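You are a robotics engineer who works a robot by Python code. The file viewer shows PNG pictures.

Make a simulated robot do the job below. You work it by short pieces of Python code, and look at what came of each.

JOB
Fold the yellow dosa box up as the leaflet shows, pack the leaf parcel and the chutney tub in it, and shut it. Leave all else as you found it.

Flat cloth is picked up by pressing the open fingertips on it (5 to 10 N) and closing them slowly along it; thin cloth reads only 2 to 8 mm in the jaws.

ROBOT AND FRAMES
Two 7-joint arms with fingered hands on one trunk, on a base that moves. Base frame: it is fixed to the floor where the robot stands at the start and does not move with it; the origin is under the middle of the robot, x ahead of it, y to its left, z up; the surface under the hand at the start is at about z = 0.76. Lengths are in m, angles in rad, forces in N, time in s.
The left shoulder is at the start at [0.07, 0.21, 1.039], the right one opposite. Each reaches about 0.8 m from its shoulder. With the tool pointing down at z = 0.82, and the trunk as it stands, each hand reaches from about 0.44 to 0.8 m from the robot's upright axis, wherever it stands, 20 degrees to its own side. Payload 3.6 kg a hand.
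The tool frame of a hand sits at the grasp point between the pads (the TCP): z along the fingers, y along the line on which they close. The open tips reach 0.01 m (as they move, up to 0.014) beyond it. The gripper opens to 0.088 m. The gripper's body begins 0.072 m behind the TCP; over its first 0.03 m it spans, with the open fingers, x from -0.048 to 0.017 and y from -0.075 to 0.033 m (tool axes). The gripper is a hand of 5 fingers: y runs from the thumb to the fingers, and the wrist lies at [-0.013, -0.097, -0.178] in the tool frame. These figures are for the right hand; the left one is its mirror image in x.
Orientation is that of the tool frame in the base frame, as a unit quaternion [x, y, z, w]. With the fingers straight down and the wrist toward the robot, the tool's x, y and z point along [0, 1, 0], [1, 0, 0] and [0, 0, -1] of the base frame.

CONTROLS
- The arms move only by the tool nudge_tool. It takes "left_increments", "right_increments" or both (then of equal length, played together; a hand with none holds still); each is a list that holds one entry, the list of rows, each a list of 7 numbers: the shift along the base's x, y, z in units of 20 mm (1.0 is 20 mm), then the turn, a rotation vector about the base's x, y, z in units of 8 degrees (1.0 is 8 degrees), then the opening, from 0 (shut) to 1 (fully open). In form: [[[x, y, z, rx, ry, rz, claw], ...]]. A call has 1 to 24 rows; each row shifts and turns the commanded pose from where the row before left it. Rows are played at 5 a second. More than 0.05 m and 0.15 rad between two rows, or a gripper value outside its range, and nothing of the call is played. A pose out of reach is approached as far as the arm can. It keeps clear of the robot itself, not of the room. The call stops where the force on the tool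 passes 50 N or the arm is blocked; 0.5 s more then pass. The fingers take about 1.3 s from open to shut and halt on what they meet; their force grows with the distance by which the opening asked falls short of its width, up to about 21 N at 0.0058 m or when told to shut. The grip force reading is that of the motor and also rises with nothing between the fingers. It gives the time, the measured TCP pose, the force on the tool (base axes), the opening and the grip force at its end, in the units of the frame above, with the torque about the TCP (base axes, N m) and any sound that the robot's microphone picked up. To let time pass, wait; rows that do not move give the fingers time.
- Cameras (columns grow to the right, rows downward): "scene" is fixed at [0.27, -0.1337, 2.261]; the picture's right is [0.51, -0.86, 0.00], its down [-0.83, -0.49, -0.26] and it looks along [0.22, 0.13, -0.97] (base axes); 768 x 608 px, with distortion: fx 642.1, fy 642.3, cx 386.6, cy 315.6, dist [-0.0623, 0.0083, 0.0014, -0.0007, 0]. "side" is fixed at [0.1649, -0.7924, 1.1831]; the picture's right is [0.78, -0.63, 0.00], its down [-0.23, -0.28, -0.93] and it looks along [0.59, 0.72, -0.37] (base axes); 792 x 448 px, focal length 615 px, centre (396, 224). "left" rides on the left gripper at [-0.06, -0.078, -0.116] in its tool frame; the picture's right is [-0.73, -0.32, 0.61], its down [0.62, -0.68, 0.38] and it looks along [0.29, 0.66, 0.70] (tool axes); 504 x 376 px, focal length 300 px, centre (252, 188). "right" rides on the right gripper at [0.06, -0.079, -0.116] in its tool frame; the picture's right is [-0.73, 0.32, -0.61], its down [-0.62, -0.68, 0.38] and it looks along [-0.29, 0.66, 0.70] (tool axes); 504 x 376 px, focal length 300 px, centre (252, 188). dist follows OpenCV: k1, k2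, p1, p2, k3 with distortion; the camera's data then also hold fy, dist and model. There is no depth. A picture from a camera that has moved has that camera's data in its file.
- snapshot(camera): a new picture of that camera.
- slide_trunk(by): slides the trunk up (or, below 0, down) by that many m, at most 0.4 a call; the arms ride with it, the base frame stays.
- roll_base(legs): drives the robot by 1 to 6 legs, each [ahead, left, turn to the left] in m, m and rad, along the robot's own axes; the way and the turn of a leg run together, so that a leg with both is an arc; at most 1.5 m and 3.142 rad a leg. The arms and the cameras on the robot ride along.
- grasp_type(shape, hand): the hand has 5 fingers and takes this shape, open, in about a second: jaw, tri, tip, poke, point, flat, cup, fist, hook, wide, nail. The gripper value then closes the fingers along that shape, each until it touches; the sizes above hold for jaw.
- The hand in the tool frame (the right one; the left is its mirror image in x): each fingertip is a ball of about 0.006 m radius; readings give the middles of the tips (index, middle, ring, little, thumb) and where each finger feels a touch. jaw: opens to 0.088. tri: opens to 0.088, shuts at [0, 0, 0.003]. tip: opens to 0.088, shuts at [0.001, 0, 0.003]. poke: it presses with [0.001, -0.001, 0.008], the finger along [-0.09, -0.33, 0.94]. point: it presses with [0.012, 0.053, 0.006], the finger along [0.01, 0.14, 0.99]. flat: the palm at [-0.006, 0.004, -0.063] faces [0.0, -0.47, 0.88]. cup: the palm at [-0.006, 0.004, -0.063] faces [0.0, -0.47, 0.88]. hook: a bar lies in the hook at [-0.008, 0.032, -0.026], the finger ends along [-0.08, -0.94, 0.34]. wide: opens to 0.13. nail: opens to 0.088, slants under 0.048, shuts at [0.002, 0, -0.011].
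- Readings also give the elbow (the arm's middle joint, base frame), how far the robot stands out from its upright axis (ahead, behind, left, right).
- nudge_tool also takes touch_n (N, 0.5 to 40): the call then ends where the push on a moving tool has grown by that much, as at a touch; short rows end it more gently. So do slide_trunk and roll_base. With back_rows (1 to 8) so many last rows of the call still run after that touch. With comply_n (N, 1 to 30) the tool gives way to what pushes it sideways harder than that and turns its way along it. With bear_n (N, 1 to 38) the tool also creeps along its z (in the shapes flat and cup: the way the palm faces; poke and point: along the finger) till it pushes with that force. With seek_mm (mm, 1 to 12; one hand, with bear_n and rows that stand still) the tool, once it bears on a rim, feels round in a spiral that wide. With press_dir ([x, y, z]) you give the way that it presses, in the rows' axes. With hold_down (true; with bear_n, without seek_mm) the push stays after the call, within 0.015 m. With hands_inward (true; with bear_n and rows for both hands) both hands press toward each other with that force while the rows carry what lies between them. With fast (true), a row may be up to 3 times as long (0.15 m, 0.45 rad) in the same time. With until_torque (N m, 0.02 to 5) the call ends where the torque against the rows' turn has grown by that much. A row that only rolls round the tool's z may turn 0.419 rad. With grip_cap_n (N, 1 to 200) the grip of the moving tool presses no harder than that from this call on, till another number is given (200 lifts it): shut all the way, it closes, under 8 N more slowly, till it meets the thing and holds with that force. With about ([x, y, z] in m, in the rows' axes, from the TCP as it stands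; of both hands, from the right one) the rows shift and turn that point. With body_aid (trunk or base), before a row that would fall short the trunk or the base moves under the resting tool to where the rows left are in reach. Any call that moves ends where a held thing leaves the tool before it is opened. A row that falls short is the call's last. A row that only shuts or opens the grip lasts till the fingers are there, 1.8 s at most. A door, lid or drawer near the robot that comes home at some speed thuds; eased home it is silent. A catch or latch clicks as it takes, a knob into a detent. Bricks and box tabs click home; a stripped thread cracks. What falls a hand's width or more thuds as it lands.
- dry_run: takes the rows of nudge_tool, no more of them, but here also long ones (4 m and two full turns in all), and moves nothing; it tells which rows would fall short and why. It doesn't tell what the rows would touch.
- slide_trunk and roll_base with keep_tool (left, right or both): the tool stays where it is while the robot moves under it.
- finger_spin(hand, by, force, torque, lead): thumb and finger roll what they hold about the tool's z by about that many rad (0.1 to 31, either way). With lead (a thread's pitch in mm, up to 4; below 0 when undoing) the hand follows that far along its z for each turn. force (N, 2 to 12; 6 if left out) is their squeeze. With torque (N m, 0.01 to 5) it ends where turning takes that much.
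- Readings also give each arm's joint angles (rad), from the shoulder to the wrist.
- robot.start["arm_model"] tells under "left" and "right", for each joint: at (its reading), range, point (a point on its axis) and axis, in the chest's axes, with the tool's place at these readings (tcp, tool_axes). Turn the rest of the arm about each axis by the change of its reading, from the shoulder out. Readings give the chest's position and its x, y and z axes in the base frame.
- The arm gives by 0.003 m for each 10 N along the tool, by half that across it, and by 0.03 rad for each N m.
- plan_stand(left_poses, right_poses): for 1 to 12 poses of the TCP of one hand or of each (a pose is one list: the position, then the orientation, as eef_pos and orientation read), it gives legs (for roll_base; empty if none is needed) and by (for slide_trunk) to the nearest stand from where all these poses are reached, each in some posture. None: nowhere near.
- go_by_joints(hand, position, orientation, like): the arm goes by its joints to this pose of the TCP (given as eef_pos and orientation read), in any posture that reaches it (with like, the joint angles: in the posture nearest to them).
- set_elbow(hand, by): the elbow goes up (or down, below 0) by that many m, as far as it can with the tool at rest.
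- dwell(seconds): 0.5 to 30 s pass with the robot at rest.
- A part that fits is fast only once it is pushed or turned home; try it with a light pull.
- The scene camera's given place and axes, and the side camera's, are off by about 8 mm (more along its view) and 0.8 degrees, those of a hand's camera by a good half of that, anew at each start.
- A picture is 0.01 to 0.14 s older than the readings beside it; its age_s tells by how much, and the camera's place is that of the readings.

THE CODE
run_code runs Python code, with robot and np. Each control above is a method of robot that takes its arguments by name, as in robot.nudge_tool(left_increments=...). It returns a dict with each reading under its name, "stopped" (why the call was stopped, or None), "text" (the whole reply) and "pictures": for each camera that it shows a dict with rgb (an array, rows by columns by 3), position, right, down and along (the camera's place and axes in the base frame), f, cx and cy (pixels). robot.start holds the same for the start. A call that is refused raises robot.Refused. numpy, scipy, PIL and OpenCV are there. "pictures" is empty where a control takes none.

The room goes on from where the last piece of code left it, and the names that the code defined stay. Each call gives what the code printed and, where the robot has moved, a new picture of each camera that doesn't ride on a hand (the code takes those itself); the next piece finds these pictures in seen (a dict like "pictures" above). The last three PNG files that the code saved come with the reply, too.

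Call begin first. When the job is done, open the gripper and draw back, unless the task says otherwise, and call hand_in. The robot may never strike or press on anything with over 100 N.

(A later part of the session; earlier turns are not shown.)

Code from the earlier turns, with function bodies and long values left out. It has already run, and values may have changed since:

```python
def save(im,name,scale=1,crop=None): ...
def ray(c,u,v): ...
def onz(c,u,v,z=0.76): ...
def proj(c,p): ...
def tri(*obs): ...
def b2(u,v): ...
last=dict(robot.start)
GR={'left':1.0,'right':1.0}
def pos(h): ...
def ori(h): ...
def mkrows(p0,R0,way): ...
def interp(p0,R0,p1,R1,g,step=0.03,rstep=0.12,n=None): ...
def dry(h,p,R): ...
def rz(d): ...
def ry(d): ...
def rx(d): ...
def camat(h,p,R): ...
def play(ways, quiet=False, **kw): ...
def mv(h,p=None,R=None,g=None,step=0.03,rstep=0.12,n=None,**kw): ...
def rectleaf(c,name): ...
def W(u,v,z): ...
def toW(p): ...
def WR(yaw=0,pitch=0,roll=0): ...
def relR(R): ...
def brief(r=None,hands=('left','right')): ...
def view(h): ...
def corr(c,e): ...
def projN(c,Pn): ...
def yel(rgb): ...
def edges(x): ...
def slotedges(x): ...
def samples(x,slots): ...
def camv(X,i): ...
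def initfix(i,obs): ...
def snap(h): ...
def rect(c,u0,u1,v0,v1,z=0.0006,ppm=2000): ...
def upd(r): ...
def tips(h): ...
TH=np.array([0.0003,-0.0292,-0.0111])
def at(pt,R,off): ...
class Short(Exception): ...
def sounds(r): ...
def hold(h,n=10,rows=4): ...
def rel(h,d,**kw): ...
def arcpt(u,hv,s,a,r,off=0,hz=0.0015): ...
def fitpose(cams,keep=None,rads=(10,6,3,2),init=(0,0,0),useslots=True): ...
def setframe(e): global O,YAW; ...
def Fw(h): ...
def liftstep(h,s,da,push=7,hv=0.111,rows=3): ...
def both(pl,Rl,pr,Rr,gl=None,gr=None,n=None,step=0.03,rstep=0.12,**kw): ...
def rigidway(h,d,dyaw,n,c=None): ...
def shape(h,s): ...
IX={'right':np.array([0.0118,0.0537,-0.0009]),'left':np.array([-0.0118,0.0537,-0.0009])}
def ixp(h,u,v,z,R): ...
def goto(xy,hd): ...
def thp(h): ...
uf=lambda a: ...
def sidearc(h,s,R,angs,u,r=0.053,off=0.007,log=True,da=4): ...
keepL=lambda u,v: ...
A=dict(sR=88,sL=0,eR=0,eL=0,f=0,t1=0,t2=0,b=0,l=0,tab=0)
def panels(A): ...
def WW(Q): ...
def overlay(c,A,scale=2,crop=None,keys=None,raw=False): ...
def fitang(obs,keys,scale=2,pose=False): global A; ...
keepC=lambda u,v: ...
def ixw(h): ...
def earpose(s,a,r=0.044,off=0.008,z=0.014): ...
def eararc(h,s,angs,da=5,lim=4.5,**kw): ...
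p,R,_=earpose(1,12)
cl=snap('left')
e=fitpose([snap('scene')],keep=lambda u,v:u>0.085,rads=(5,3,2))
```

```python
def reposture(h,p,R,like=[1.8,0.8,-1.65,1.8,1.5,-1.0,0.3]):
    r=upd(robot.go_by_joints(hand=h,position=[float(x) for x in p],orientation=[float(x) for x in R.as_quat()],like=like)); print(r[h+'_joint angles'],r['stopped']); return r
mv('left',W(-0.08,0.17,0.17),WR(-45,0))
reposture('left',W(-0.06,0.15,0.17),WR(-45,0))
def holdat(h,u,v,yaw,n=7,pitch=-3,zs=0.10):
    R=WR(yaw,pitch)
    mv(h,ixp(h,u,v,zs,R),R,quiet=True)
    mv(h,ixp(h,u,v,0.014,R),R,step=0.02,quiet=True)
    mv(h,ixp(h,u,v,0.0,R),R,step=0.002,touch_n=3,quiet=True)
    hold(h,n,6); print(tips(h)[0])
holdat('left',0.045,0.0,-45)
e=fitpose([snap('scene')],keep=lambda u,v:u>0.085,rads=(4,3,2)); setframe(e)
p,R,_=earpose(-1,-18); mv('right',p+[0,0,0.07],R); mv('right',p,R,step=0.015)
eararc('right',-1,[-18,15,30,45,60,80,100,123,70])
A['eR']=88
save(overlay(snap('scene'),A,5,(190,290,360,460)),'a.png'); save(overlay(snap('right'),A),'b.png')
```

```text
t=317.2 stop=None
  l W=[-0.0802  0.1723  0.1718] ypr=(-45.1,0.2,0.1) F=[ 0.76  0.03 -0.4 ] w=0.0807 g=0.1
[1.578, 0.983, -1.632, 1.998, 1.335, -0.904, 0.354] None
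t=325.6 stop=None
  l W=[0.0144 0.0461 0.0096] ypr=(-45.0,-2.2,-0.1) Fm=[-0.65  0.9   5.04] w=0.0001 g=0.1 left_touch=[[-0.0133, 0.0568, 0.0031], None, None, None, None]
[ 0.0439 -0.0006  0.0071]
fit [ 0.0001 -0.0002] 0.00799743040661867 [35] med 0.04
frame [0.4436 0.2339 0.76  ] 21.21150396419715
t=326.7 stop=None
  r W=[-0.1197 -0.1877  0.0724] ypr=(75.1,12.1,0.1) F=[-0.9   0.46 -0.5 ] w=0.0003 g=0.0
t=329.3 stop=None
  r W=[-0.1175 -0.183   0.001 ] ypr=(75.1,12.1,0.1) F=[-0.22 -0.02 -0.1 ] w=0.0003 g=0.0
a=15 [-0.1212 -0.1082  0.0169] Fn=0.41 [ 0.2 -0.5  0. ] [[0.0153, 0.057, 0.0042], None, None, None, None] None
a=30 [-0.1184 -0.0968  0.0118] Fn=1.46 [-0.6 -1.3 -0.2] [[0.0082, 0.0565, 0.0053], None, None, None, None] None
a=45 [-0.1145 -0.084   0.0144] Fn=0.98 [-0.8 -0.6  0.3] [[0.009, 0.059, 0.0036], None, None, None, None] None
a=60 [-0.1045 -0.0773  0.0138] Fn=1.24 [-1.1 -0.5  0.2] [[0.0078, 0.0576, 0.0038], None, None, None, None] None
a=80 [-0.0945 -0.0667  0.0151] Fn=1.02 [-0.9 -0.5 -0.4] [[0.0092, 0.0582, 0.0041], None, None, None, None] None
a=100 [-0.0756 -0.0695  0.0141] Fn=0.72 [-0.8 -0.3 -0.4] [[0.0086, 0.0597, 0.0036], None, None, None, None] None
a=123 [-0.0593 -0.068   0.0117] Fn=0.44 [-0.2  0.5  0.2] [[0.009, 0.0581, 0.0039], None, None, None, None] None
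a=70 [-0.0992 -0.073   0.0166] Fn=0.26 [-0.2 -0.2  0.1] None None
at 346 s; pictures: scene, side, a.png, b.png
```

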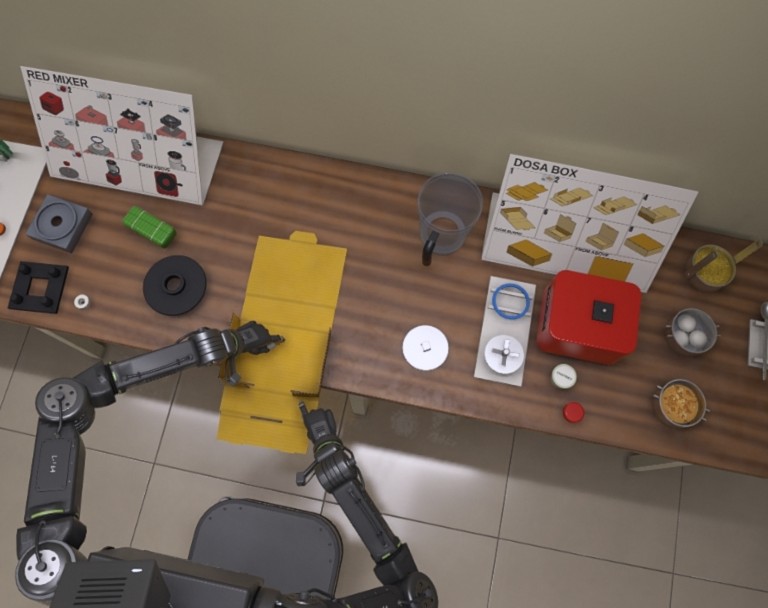

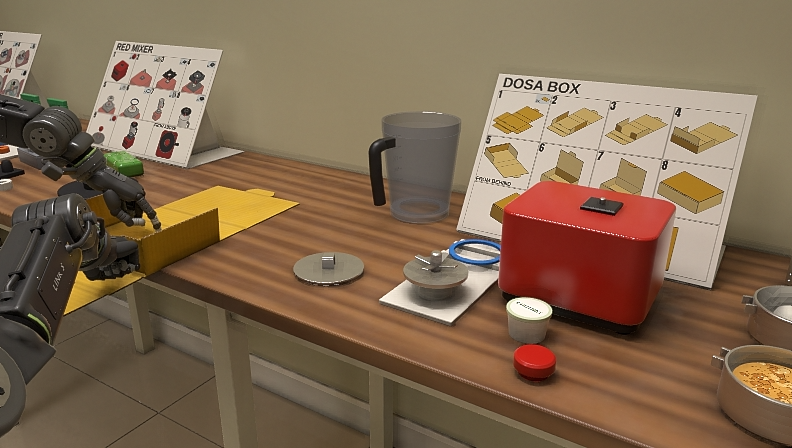

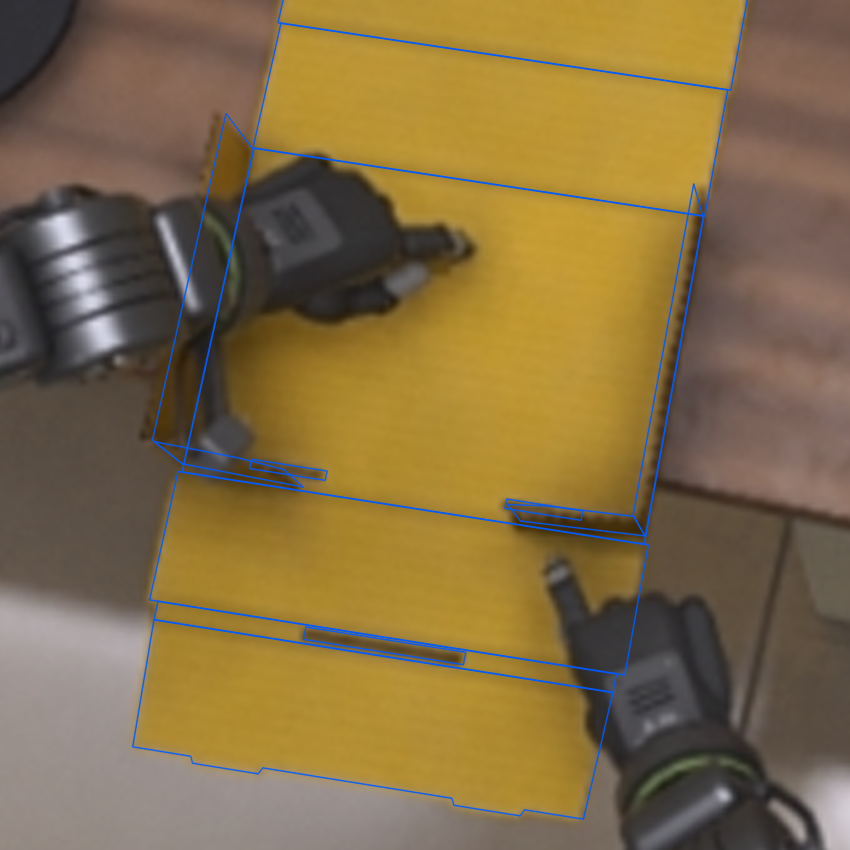

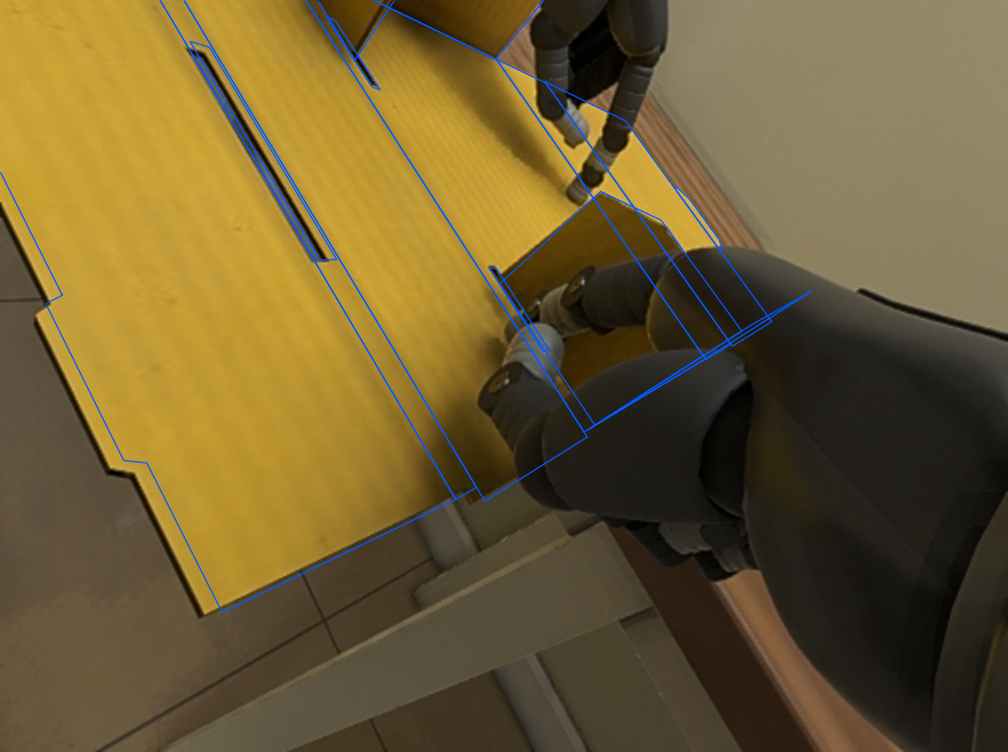

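```python
rel('right',(-0.015,-0.01,0.04)); mv('right',W(-0.17,-0.17,0.11),WR(50,20))
shape('right','nail'); mv('right',g=0.53,n=4)
print(last['right_joint angles'],toW(last['right_elbow']))
def dryway(h,way):
    rows=mkrows(pos(h),ori(h),way); r=robot.dry_run(**{h+'_increments':[rows]}); print('  dry:',r['text'].split('\n')[0][:330])
for yaw in (-90,-80,-70):
    R=WR(yaw,-3); print(yaw); dryway('left',[(ixp('left',0.02,0,0.04,R),R,1),(ixp('left',0.0,0,0.007,R),R,1),(ixp('left',0.04,0,0.007,R),R,1)])
def frontpt(a,r,off,v): 
    t=np.radians(a); return W(-0.0805-r*np.cos(t)-off*np.sin(t),v,0.0005+r*np.sin(t)-off*np.cos(t))
for yaw in (20,35,50):
    R=WR(yaw,30); print(yaw); dryway('right',[(at(W(-0.23,-0.03,0.05),R,TH),R,.53),(at(W(-0.23,-0.03,-0.012),R,TH),R,.53)]+[(at(frontpt(a,.118,.008,-0.03),R,TH),R,.53) for a in range(0,111,15)])
save(overlay(snap('right'),A),'b.png')
```

```text
t=346.6 stop=None
  r W=[-0.1526 -0.1199  0.044 ] ypr=(31.0,12.3,-0.0) F=[-0.39 -0.17  0.  ] w=0.0000 g=0.1
t=347.7 stop=None
  r W=[-0.1735 -0.1702  0.1104] ypr=(50.5,19.8,0.2) F=[-0.19  0.07 -0.4 ] w=0.0000 g=0.1
right nail [[0.0005, 0.0491, 0.0022], [-0.0082, -0.0037, -0.0405], [-0.0212, -0.0069, -0.0488], [-0.03, -0.008, -0.0535], [0.0008, -0.047, 0.0014]]
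t=350.3 stop=None
  r W=[-0.173  -0.1696  0.1095] ypr=(50.6,19.7,0.3) Fm=[-0.1   0.03  0.15] w=0.0447 g=0.1
[0.087, 1.269, -0.4, 2.288, 1.351, -0.572, -0.244] [-0.4912 -0.4718  0.2622]
-90
  dry: every row is in reach
-80
  dry: every row is in reach
-70
  dry: every row is in reach
20
  dry: every row is in reach
35
  dry: every row is in reach
50
  dry: every row is in reach
at 350 s; pictures: scene, side, b.png
```

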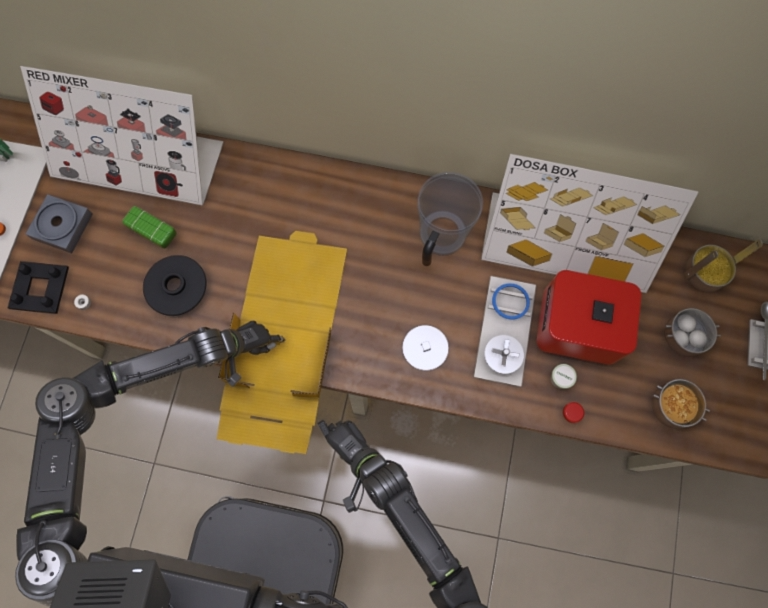

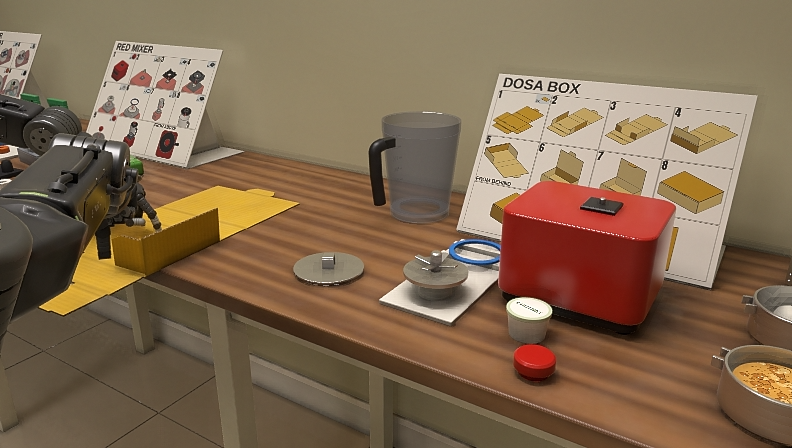

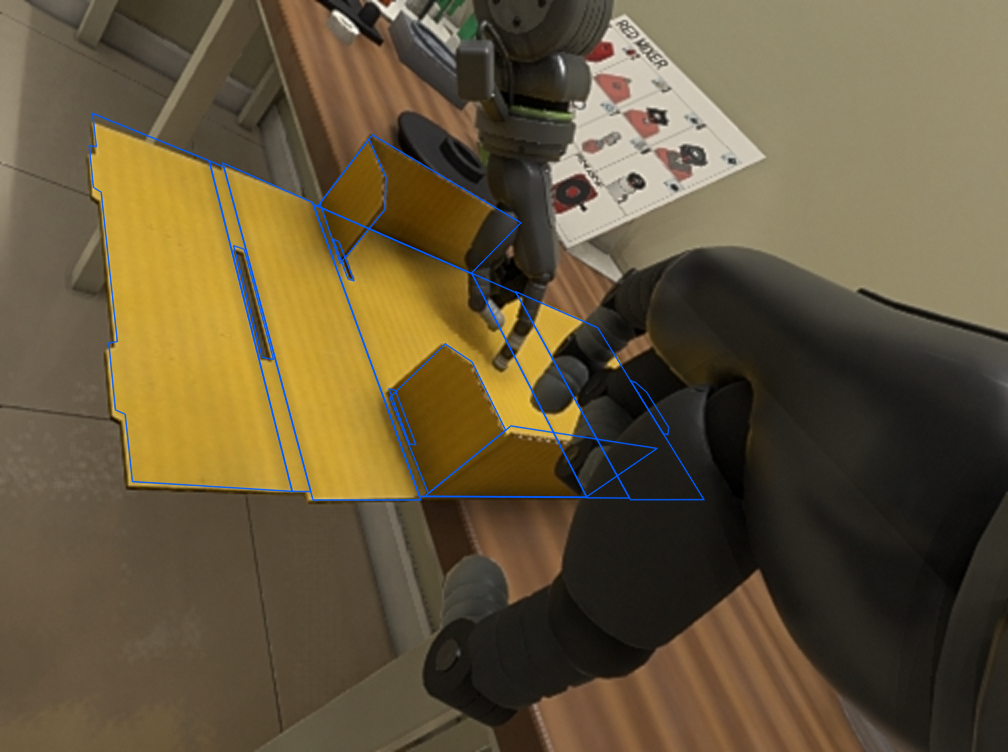

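```python
rel('left',(0,0,0.012),n=3); rel('left',(0,0,0.03))
holdat('left',0.018,-0.008,-88,n=11,zs=0.04)
e=fitpose([snap('scene')],keep=lambda u,v:u>0.085,rads=(5,3,2)); setframe(e)
Rr=WR(30,30)
mv('right',at(W(-0.235,-0.025,0.07),Rr,TH),Rr)
mv('right',at(W(-0.232,-0.025,-0.016),Rr,TH),Rr,step=0.015)
mv('right',at(W(-0.198,-0.025,-0.015),Rr,TH),Rr,step=0.005,touch_n=3)
assert not last['stopped']
def frontarc(angs,r=0.117,lim=7):
    for a0,a1 in zip(angs[:-1],angs[1:]):
        n=max(1,int(np.ceil(abs(a1-a0)/3)))
        way=[(at(frontpt(a,r,.007,-0.025),Rr,TH),Rr,GR['right']) for a in np.linspace(a0,a1,n+1)[1:]]
        assert np.linalg.norm(way[0][0]-pos('right'))<0.02
        rr=play({'right':way+[way[-1]]*3},quiet=True); F=Fw('right'); t=np.radians(a1)
        print(a1,thp('right'),'Ft=%.2f Fr=%.2f'%(F@[np.sin(t),0,np.cos(t)],F@[-np.cos(t),0,np.sin(t)]),last.get('right_touch'))
        if rr['stopped'] or np.linalg.norm(F)>lim: raise Short()
frontarc([-4,15,30,50,70])
A['f']=62;A['t1']=8;A['t2']=8
save(overlay(snap('left'),A),'a.png'); save(overlay(snap('right'),A),'b.png'); brief()
```

```text
t=351.3 stop=None
  l W=[0.0153 0.0472 0.0185] ypr=(-45.0,-3.4,0.0) F=[-0.27 -0.43  1.2 ] w=0.0806 g=0.0
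t=352.2 stop=None
  l W=[0.0149 0.0461 0.0485] ypr=(-45.0,-3.4,0.2) F=[ 0.01 -0.54  0.4 ] w=0.0806 g=0.1
t=358.3 stop=None
  l W=[0.0278 0.0459 0.0085] ypr=(-87.9,-1.8,0.1) Fm=[0.68 2.42 7.85] w=0.0000 g=0.0 left_touch=[[-0.0135, 0.0575, 0.0043], None, None, None, None]
[ 0.0175 -0.007   0.0076]
fit [-0.0005  0.0016] -0.22943353098435534 [33] med 0.05
frame [0.4426 0.2352 0.76  ] 20.982070433212794
t=360.2 stop=None
  r W=[-0.21   -0.0091  0.0742] ypr=(29.8,29.9,-0.2) F=[-0.29 -0.21  0.6 ] w=0.0447 g=0.1
t=362.0 stop=None
  r W=[-0.2044 -0.0116 -0.0109] ypr=(29.8,29.9,0.2) F=[-0.28  0.11 -0.7 ] w=0.0447 g=0.0
t=364.3 stop=stopped in row 7 (right hand): the force on the tool changed by as much as was asked; the commanded pose now lies on the row's line, as far along as the tool got
  r W=[-0.1734 -0.0085 -0.0086] ypr=(30.3,30.0,0.3) F=[-2.02  0.03 -1.1 ] w=0.0469 g=0.0 right_touch=[None, None, None, None, [-0.0058, -0.0382, -0.0273]]
Traceback (most recent call last):
  File "code45", line 9, in <module>
    assert not last['stopped']
           ^^^^^^^^^^^^^^^^^^^
AssertionError
at 364 s; pictures: scene, side
```

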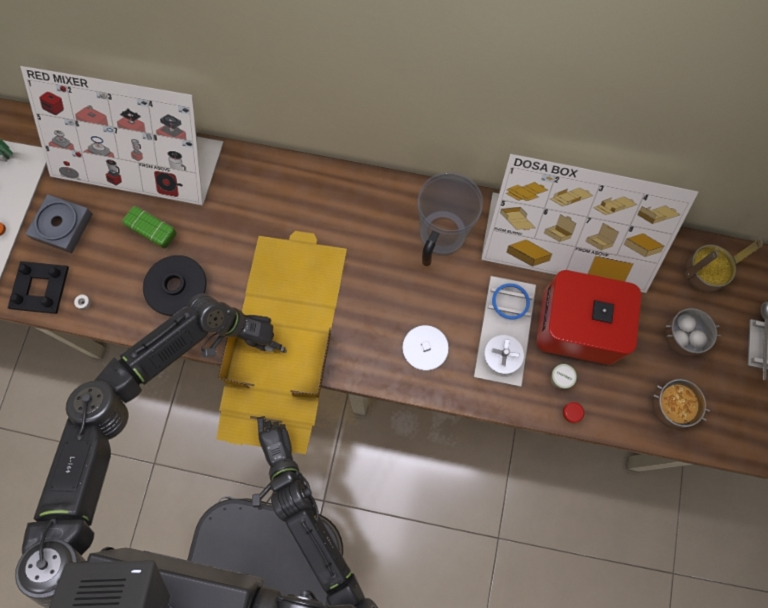

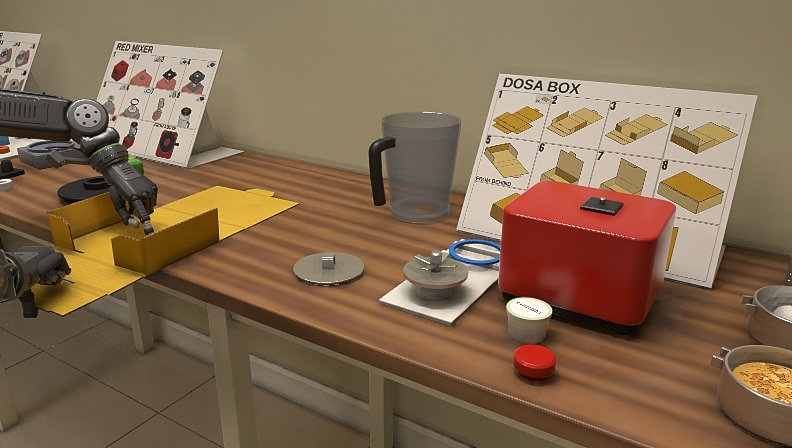

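```python
print(thp('right'))
def frontarc(angs,lim=7):
    rf=lambda a: np.interp(a,[0,15,45],[0.1225,0.121,0.116])
    for a0,a1 in zip(angs[:-1],angs[1:]):
        n=max(1,int(np.ceil(abs(a1-a0)/3)))
        way=[(at(frontpt(a,rf(a),.007,-0.025),Rr,TH),Rr,GR['right']) for a in np.linspace(a0,a1,n+1)[1:]]
        assert np.linalg.norm(way[0][0]-pos('right'))<0.02
        rr=play({'right':way+[way[-1]]*3},quiet=True); F=Fw('right'); t=np.radians(a1)
        print(a1,thp('right'),'Ft=%.2f Fr=%.2f'%(F@[np.sin(t),0,np.cos(t)],F@[-np.cos(t),0,np.sin(t)]),last.get('right_touch'))
        if rr['stopped'] or np.linalg.norm(F)>lim: raise Short()
frontarc([-4,15,30,50,70])
A['f']=62;A['t1']=8;A['t2']=8
save(overlay(snap('left'),A),'a.png'); save(overlay(snap('right'),A),'b.png'); brief()
```

```text
[-0.2002 -0.0238 -0.0136]
15 [-0.1979 -0.0252  0.024 ] Ft=-1.26 Fr=0.24 [None, None, None, None, [-0.0003, -0.0258, -0.0147]]
30 [-0.1865 -0.0255  0.0539] Ft=-1.93 Fr=-0.17 [None, None, None, None, [-0.0002, -0.0245, -0.0141]]
50 [-0.1594 -0.0261  0.085 ] Ft=-1.76 Fr=0.26 [None, None, None, None, [-0.0015, -0.0254, -0.0122]]
70 [-0.1278 -0.0237  0.1077] Ft=-1.47 Fr=0.11 [None, None, None, None, [-0.0026, -0.0259, -0.0072]]
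t=372.9 stop=None
  l W=[0.0288 0.0429 0.0079] ypr=(-87.6,-1.6,0.1) Fm=[ 0.13  1.11 11.57] w=0.0000 g=0.0 left_touch=[[-0.0133, 0.0568, 0.0039], None, None, None, None]
  r W=[-0.1008 -0.0087  0.1128] ypr=(29.8,30.2,0.3) Fm=[-1.42 -0.62 -0.4 ] w=0.0472 g=0.1 right_touch=[None, None, None, None, [-0.0026, -0.0259, -0.0072]]
at 373 s; pictures: scene, side, a.png, b.png
```

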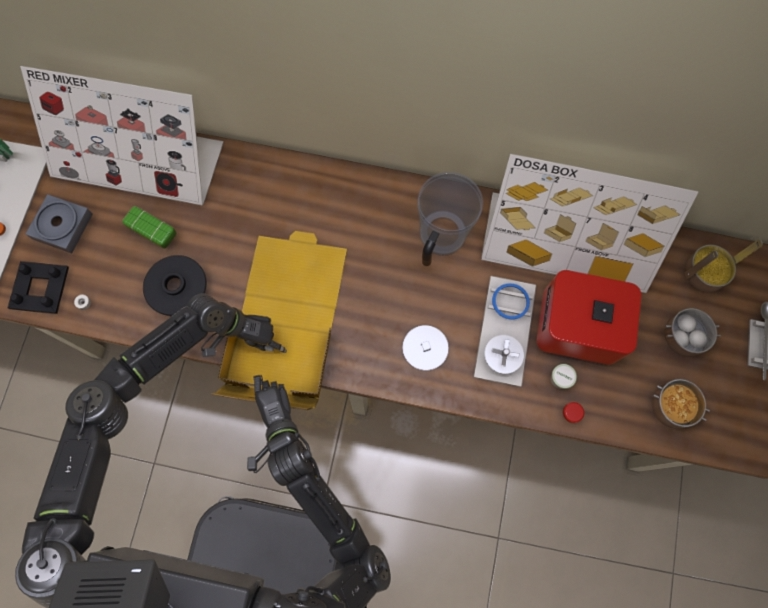

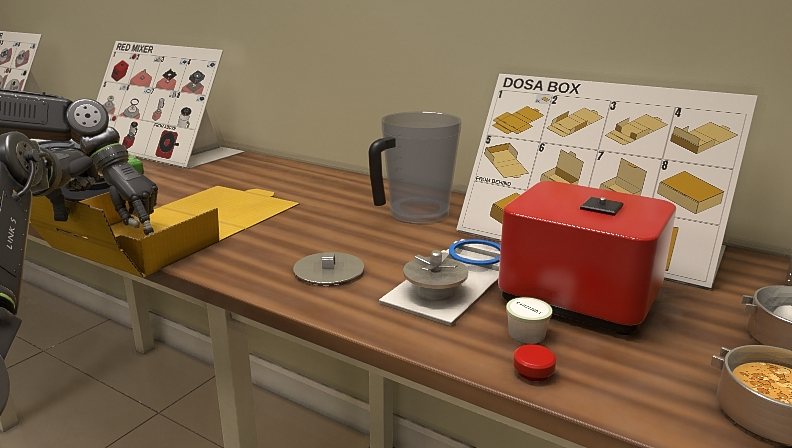

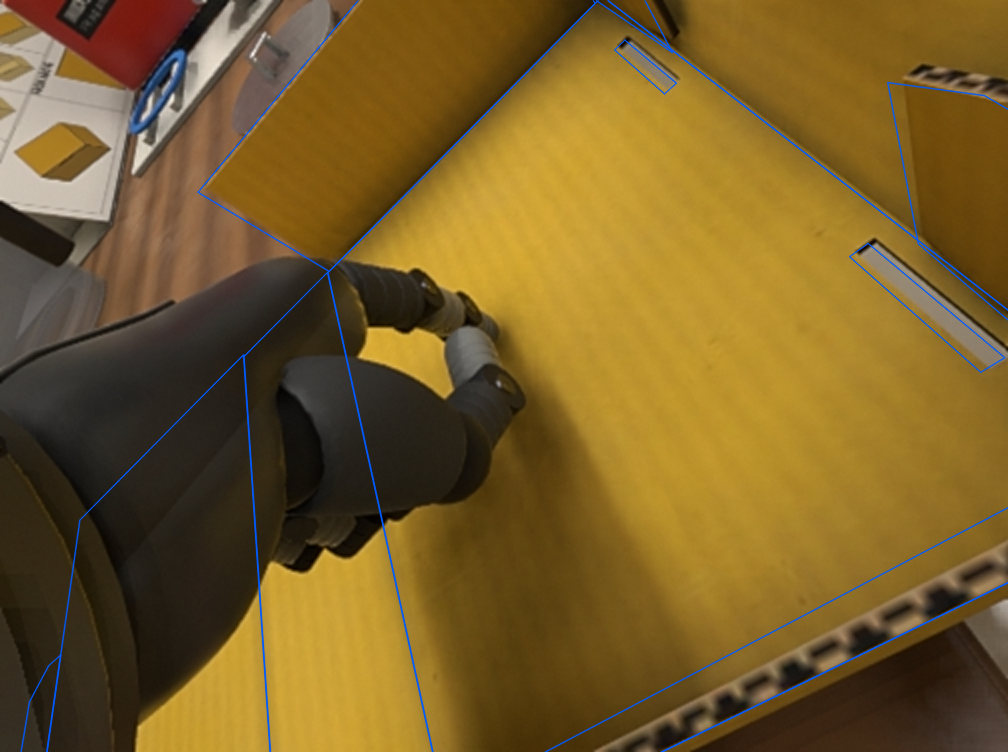

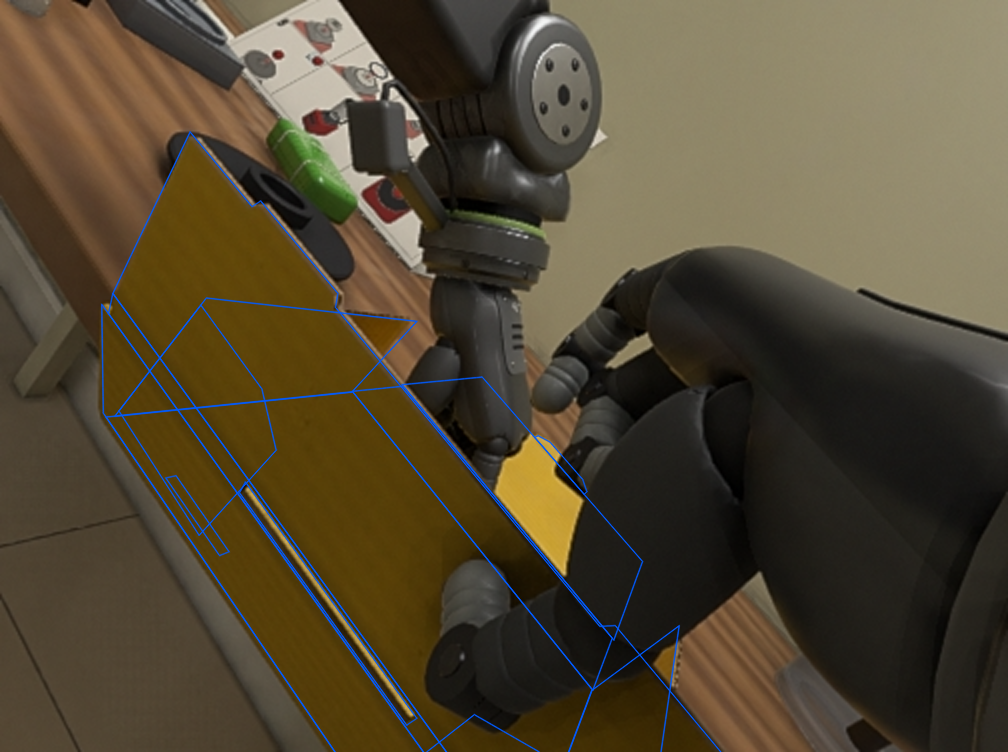

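```python
def innerpt(f,t1,t2,d,off,v):
    dr=lambda a:np.array([-np.cos(np.radians(a)),0,np.sin(np.radians(a))])
    a=f+t1+t2; q=np.array([-0.0805,v,0.0005])+.0615*dr(f)+.0087*dr(f+t1)+d*dr(a)+off*dr(a-90)
    return WW(q)
def topway(states,n=6,lim=8):
    for s0,s1 in zip(states[:-1],states[1:]):
        way=[]
        for t in np.linspace(0,1,n+1)[1:]:
            f,psi,v,yaw,pitch=np.array(s0)*(1-t)+np.array(s1)*t; R=WR(yaw,pitch)
            way.append((at(innerpt(f,psi/2,psi/2,0.047,0.0075,v),R,TH),R,GR['right']))
        assert np.linalg.norm(way[0][0]-pos('right'))<0.02
        rr=play({'right':way+[way[-1]]*3},quiet=True); F=Fw('right')
        print(s1,thp('right'),F.round(2),last.get('right_touch'))
        if rr['stopped'] or np.linalg.norm(F)>lim: raise Short()
topway([(62,16,-.025,30,30),(76,16,-.045,20,28),(90,16,-.06,12,25),(90,35,-.06,12,22),(90,55,-.06,12,18)])
A.update(f=90,t1=27,t2=28)
save(overlay(snap('side'),A,4,(0,130,260,300)),'a.png'); save(overlay(snap('right'),A),'b.png'); brief()
```

```text
(76, 16, -0.045, 20, 28) [-0.102  -0.0441  0.1151] [-1.44  0.46 -0.39] [None, None, None, None, [-0.0028, -0.0273, -0.0046]]
(90, 16, -0.06, 12, 25) [-0.0739 -0.0609  0.118 ] [-1.46  0.32  0.43] [None, None, None, None, [-0.0024, -0.0258, -0.0042]]
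(90, 35, -0.06, 12, 22) [-0.0588 -0.0597  0.1142] [-3.65 -1.19  0.89] [None, None, None, None, [-0.003, -0.0257, -0.0041]]
(90, 55, -0.06, 12, 18) [-0.0418 -0.0605  0.103 ] [-3.35  0.77  2.31] [None, None, None, None, [-0.0023, -0.0261, -0.0039]]
t=380.5 stop=None
  l W=[0.0286 0.0424 0.008 ] ypr=(-87.6,-1.8,0.0) Fm=[ 0.84 -0.52 10.61] w=0.0808 g=0.0 left_touch=[[-0.0132, 0.0569, 0.0042], None, None, None, None]
  r W=[-0.0112 -0.0544  0.1017] ypr=(11.8,18.4,-0.1) Fm=[-3.35  0.77  2.31] w=0.0460 g=0.2 right_touch=[None, None, None, None, [-0.0023, -0.0261, -0.0039]]
at 381 s; pictures: scene, side, a.png, b.png
```

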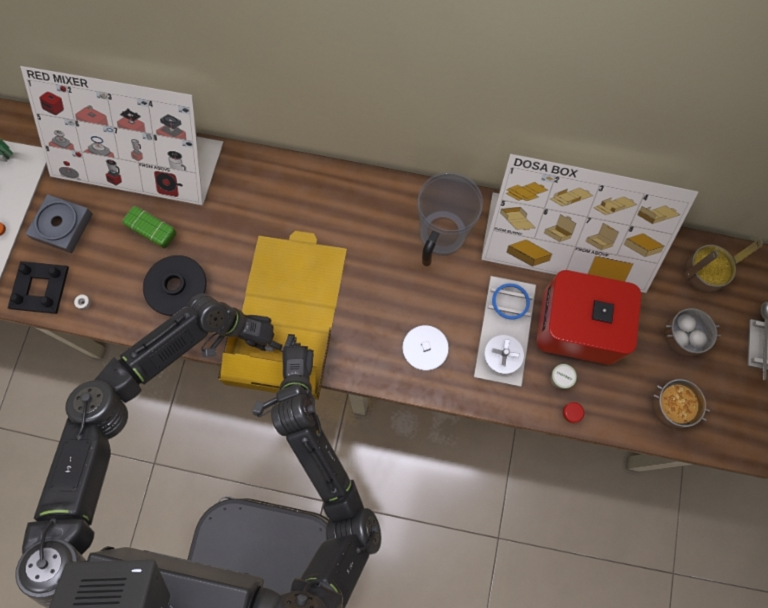

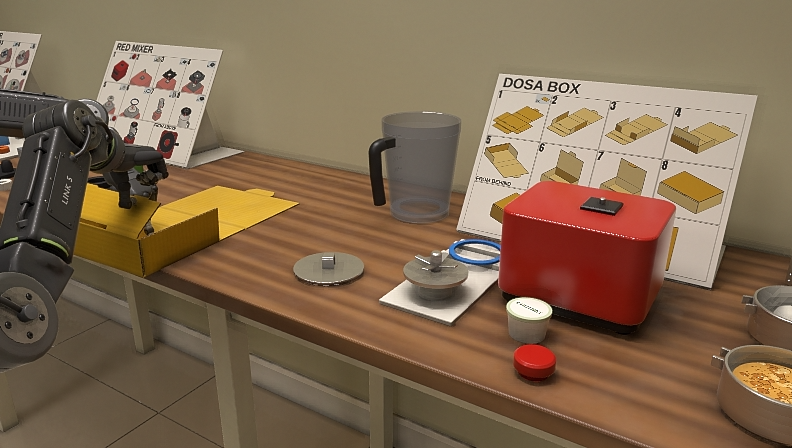

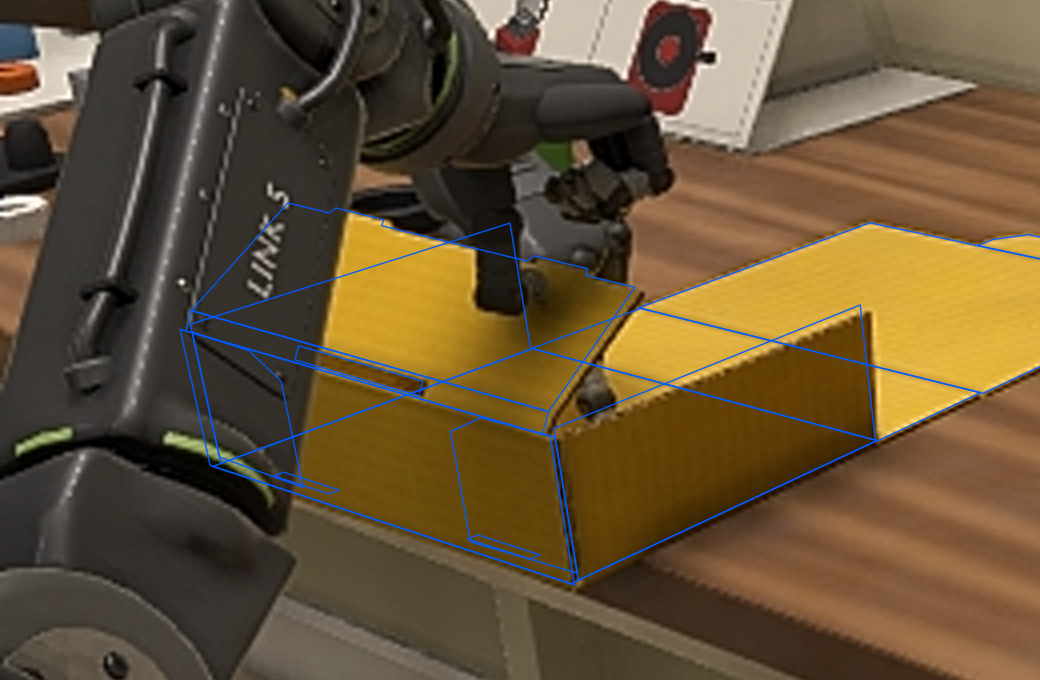

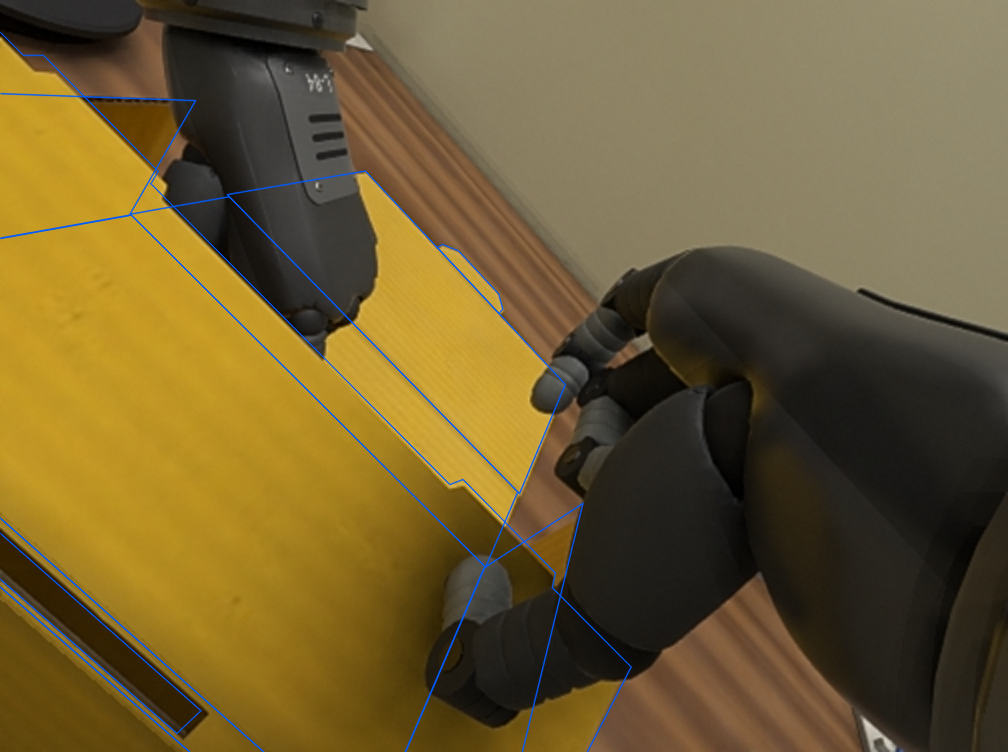

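```python
print(tips('left'))
def topway(states,n=6,lim=8):
    for s0,s1 in zip(states[:-1],states[1:]):
        way=[]
        for t in np.linspace(0,1,n+1)[1:]:
            f,psi,v,yaw,pitch=np.array(s0)*(1-t)+np.array(s1)*t; R=WR(yaw,pitch); t2=min(15,psi/2)
            way.append((at(innerpt(f,psi-t2,t2,0.047,0.0085,v),R,TH),R,GR['right']))
        assert np.linalg.norm(way[0][0]-pos('right'))<0.02
        rr=play({'right':way+[way[-1]]*3},quiet=True); F=Fw('right')
        print(s1,thp('right'),F.round(2),last.get('right_touch'))
        if rr['stopped'] or np.linalg.norm(F)>lim: raise Short()
topway([(90,55,-.06,12,18),(90,75,-.06,10,10),(90,93,-.06,8,3)])
A.update(f=90,t1=78,t2=15)
save(overlay(snap('side'),A,4,(0,130,260,300)),'a.png'); save(overlay(snap('right'),A),'b.png'); save(overlay(snap('left'),A),'c.png'); brief()
```

```text
[[ 0.0194 -0.0111  0.0067]
 [ 0.0359  0.0476  0.0563]
 [ 0.0497  0.0498  0.0611]
 [ 0.0589  0.0502  0.0639]
 [ 0.0155  0.0154  0.0303]]
(90, 75, -0.06, 10, 10) [-0.0288 -0.0604  0.0851] [-0.82  0.09  2.98] [None, None, None, None, [-0.0029, -0.0256, -0.0038]]
(90, 93, -0.06, 8, 3) [-0.024  -0.0608  0.072 ] [-1.05  0.45  3.11] [None, None, None, None, [-0.0019, -0.0254, -0.004]]
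t=384.6 stop=None
  l W=[0.0288 0.0424 0.008 ] ypr=(-87.6,-1.7,0.1) Fm=[ 0.61 -0.41 11.18] w=0.0808 g=0.1 left_touch=[[-0.0127, 0.057, 0.0036], None, None, None, None]
  r W=[ 0.0055 -0.057   0.0625] ypr=(8.0,3.0,0.1) Fm=[-1.05  0.45  3.11] w=0.0459 g=0.1 right_touch=[None, None, None, None, [-0.0019, -0.0254, -0.004]]
at 385 s; pictures: scene, side, a.png, b.png, c.png
```

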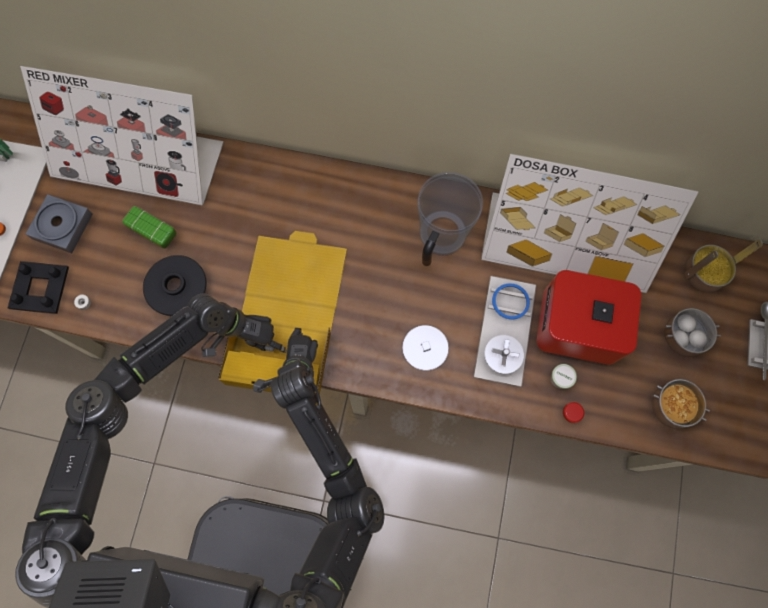

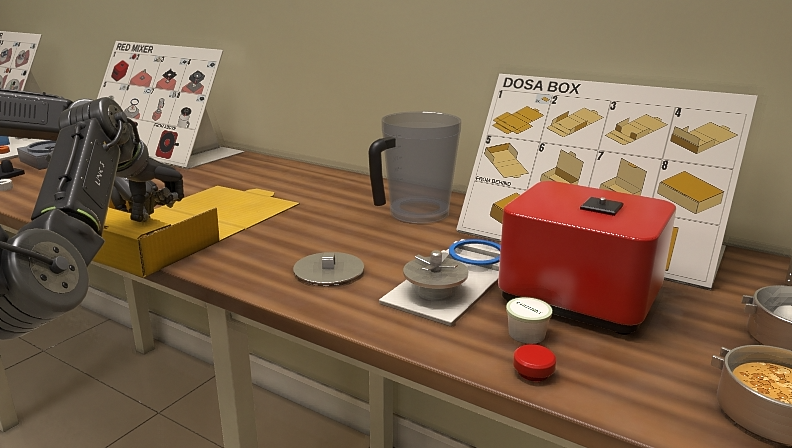

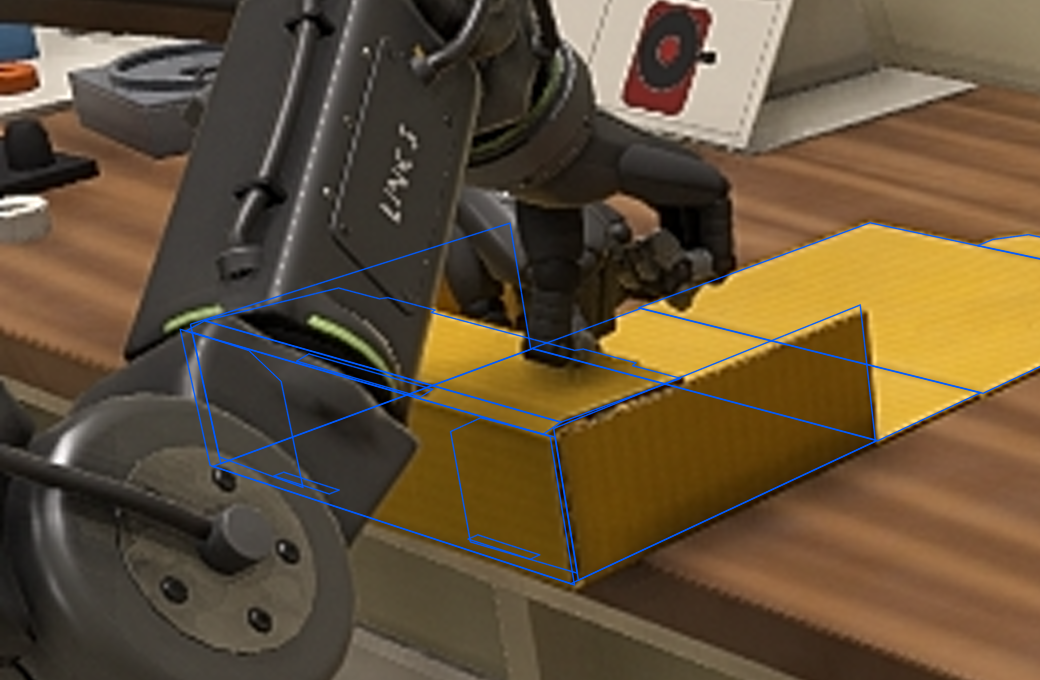

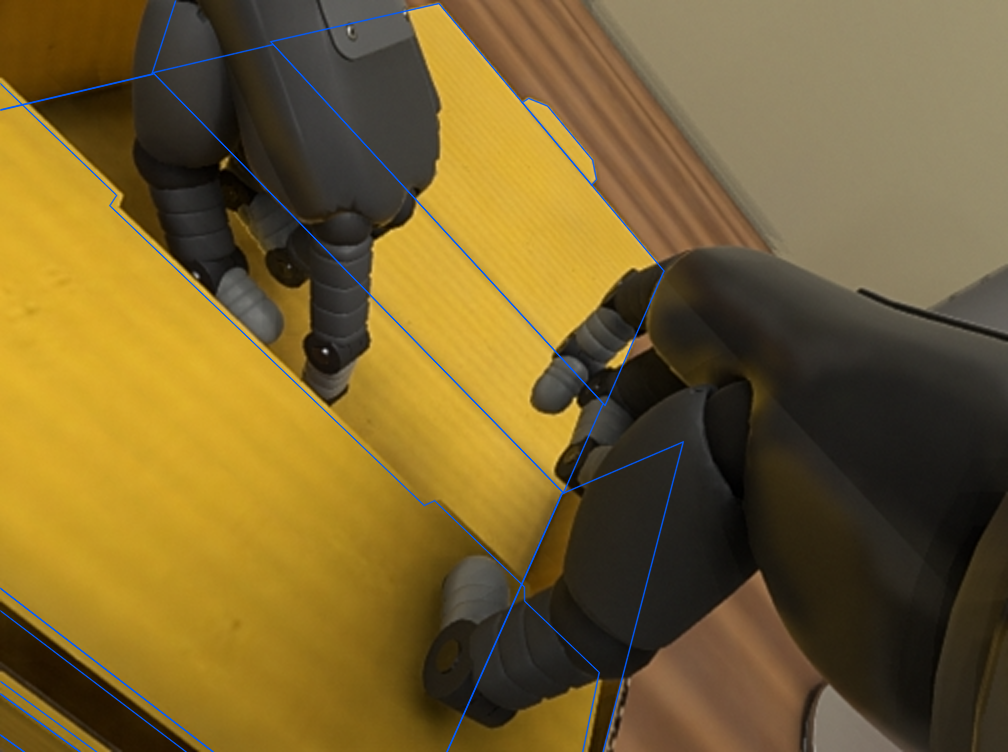

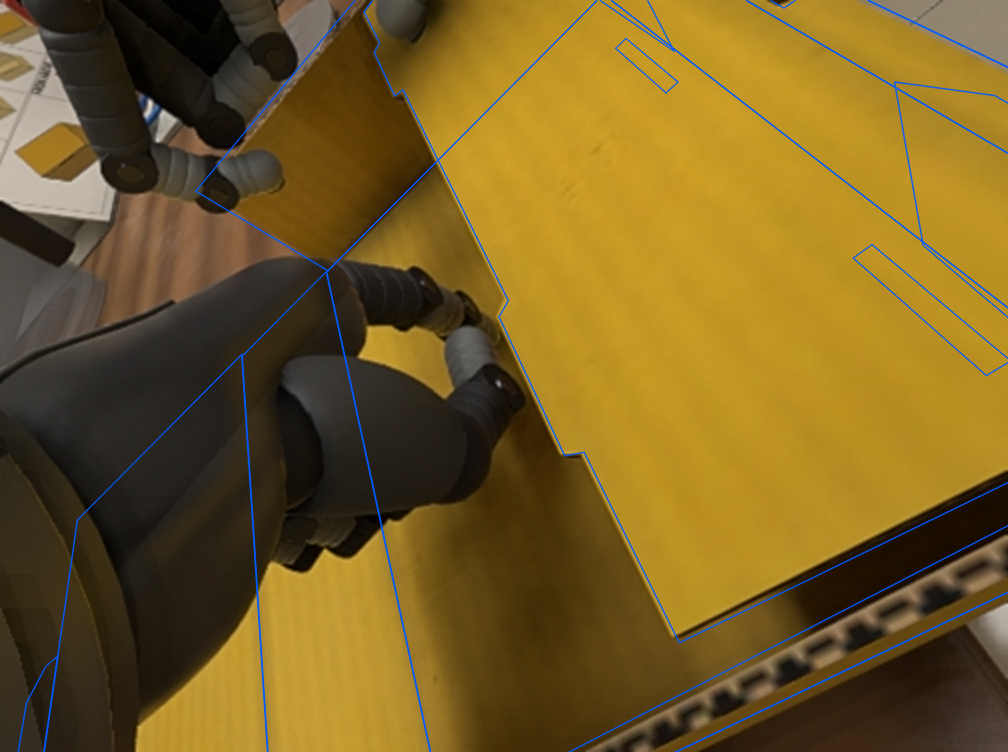

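```python
topway([(90,93,-.06,8,3),(90,104,-.06,8,-5)])
topway([(90,104,-.06,8,-5),(88,80,-.06,10,8),(75,62,-.06,12,18),(60,50,-.06,15,25),(45,40,-.06,20,30)],n=5)
mv('right',W(-0.19,-0.13,0.14),WR(45,30))
A.update(f=57,t1=55,t2=2)
cr=snap('right');sd=snap('side')
save(overlay(sd,A,4,(0,130,260,300)),'a.png'); save(overlay(cr,A),'b.png'); brief()
```

```text
(90, 104, -0.06, 8, -5) [-0.0247 -0.0605  0.0579] [ 0.91 -0.27  2.92] [None, None, None, None, [-0.0007, -0.0319, -0.0053]]
(88, 80, -0.06, 10, 8) [-0.0304 -0.0575  0.0826] [-0.22 -0.    1.62] [None, None, None, None, [-0.0025, -0.0273, -0.0038]]
(75, 62, -0.06, 12, 18) [-0.065  -0.0617  0.106 ] [-0.28 -0.27  0.38] [None, None, None, None, [-0.0022, -0.0274, -0.0041]]
(60, 50, -0.06, 15, 25) [-0.1016 -0.0587  0.1095] [0.23 0.24 0.42] None
(45, 40, -0.06, 20, 30) [-0.14   -0.061   0.0993] [-0.12  0.37 -0.1 ] None
t=395.4 stop=None
  r W=[-0.1889 -0.1293  0.1387] ypr=(44.9,30.1,-0.5) F=[ 0.47  0.68 -0.6 ] w=0.0467 g=0.0
t=395.4 stop=None
  l W=[0.0278 0.0431 0.0089] ypr=(-87.7,-1.7,0.1) F=[-1.   -0.37 11.8 ] w=0.0806 g=0.2 left_touch=[[-0.0127, 0.0564, 0.0036], None, None, None, None]
  r W=[-0.1889 -0.1293  0.1387] ypr=(44.9,30.1,-0.5) F=[ 0.47  0.68 -0.6 ] w=0.0467 g=0.0
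at 395 s; pictures: scene, side, a.png, b.png
```

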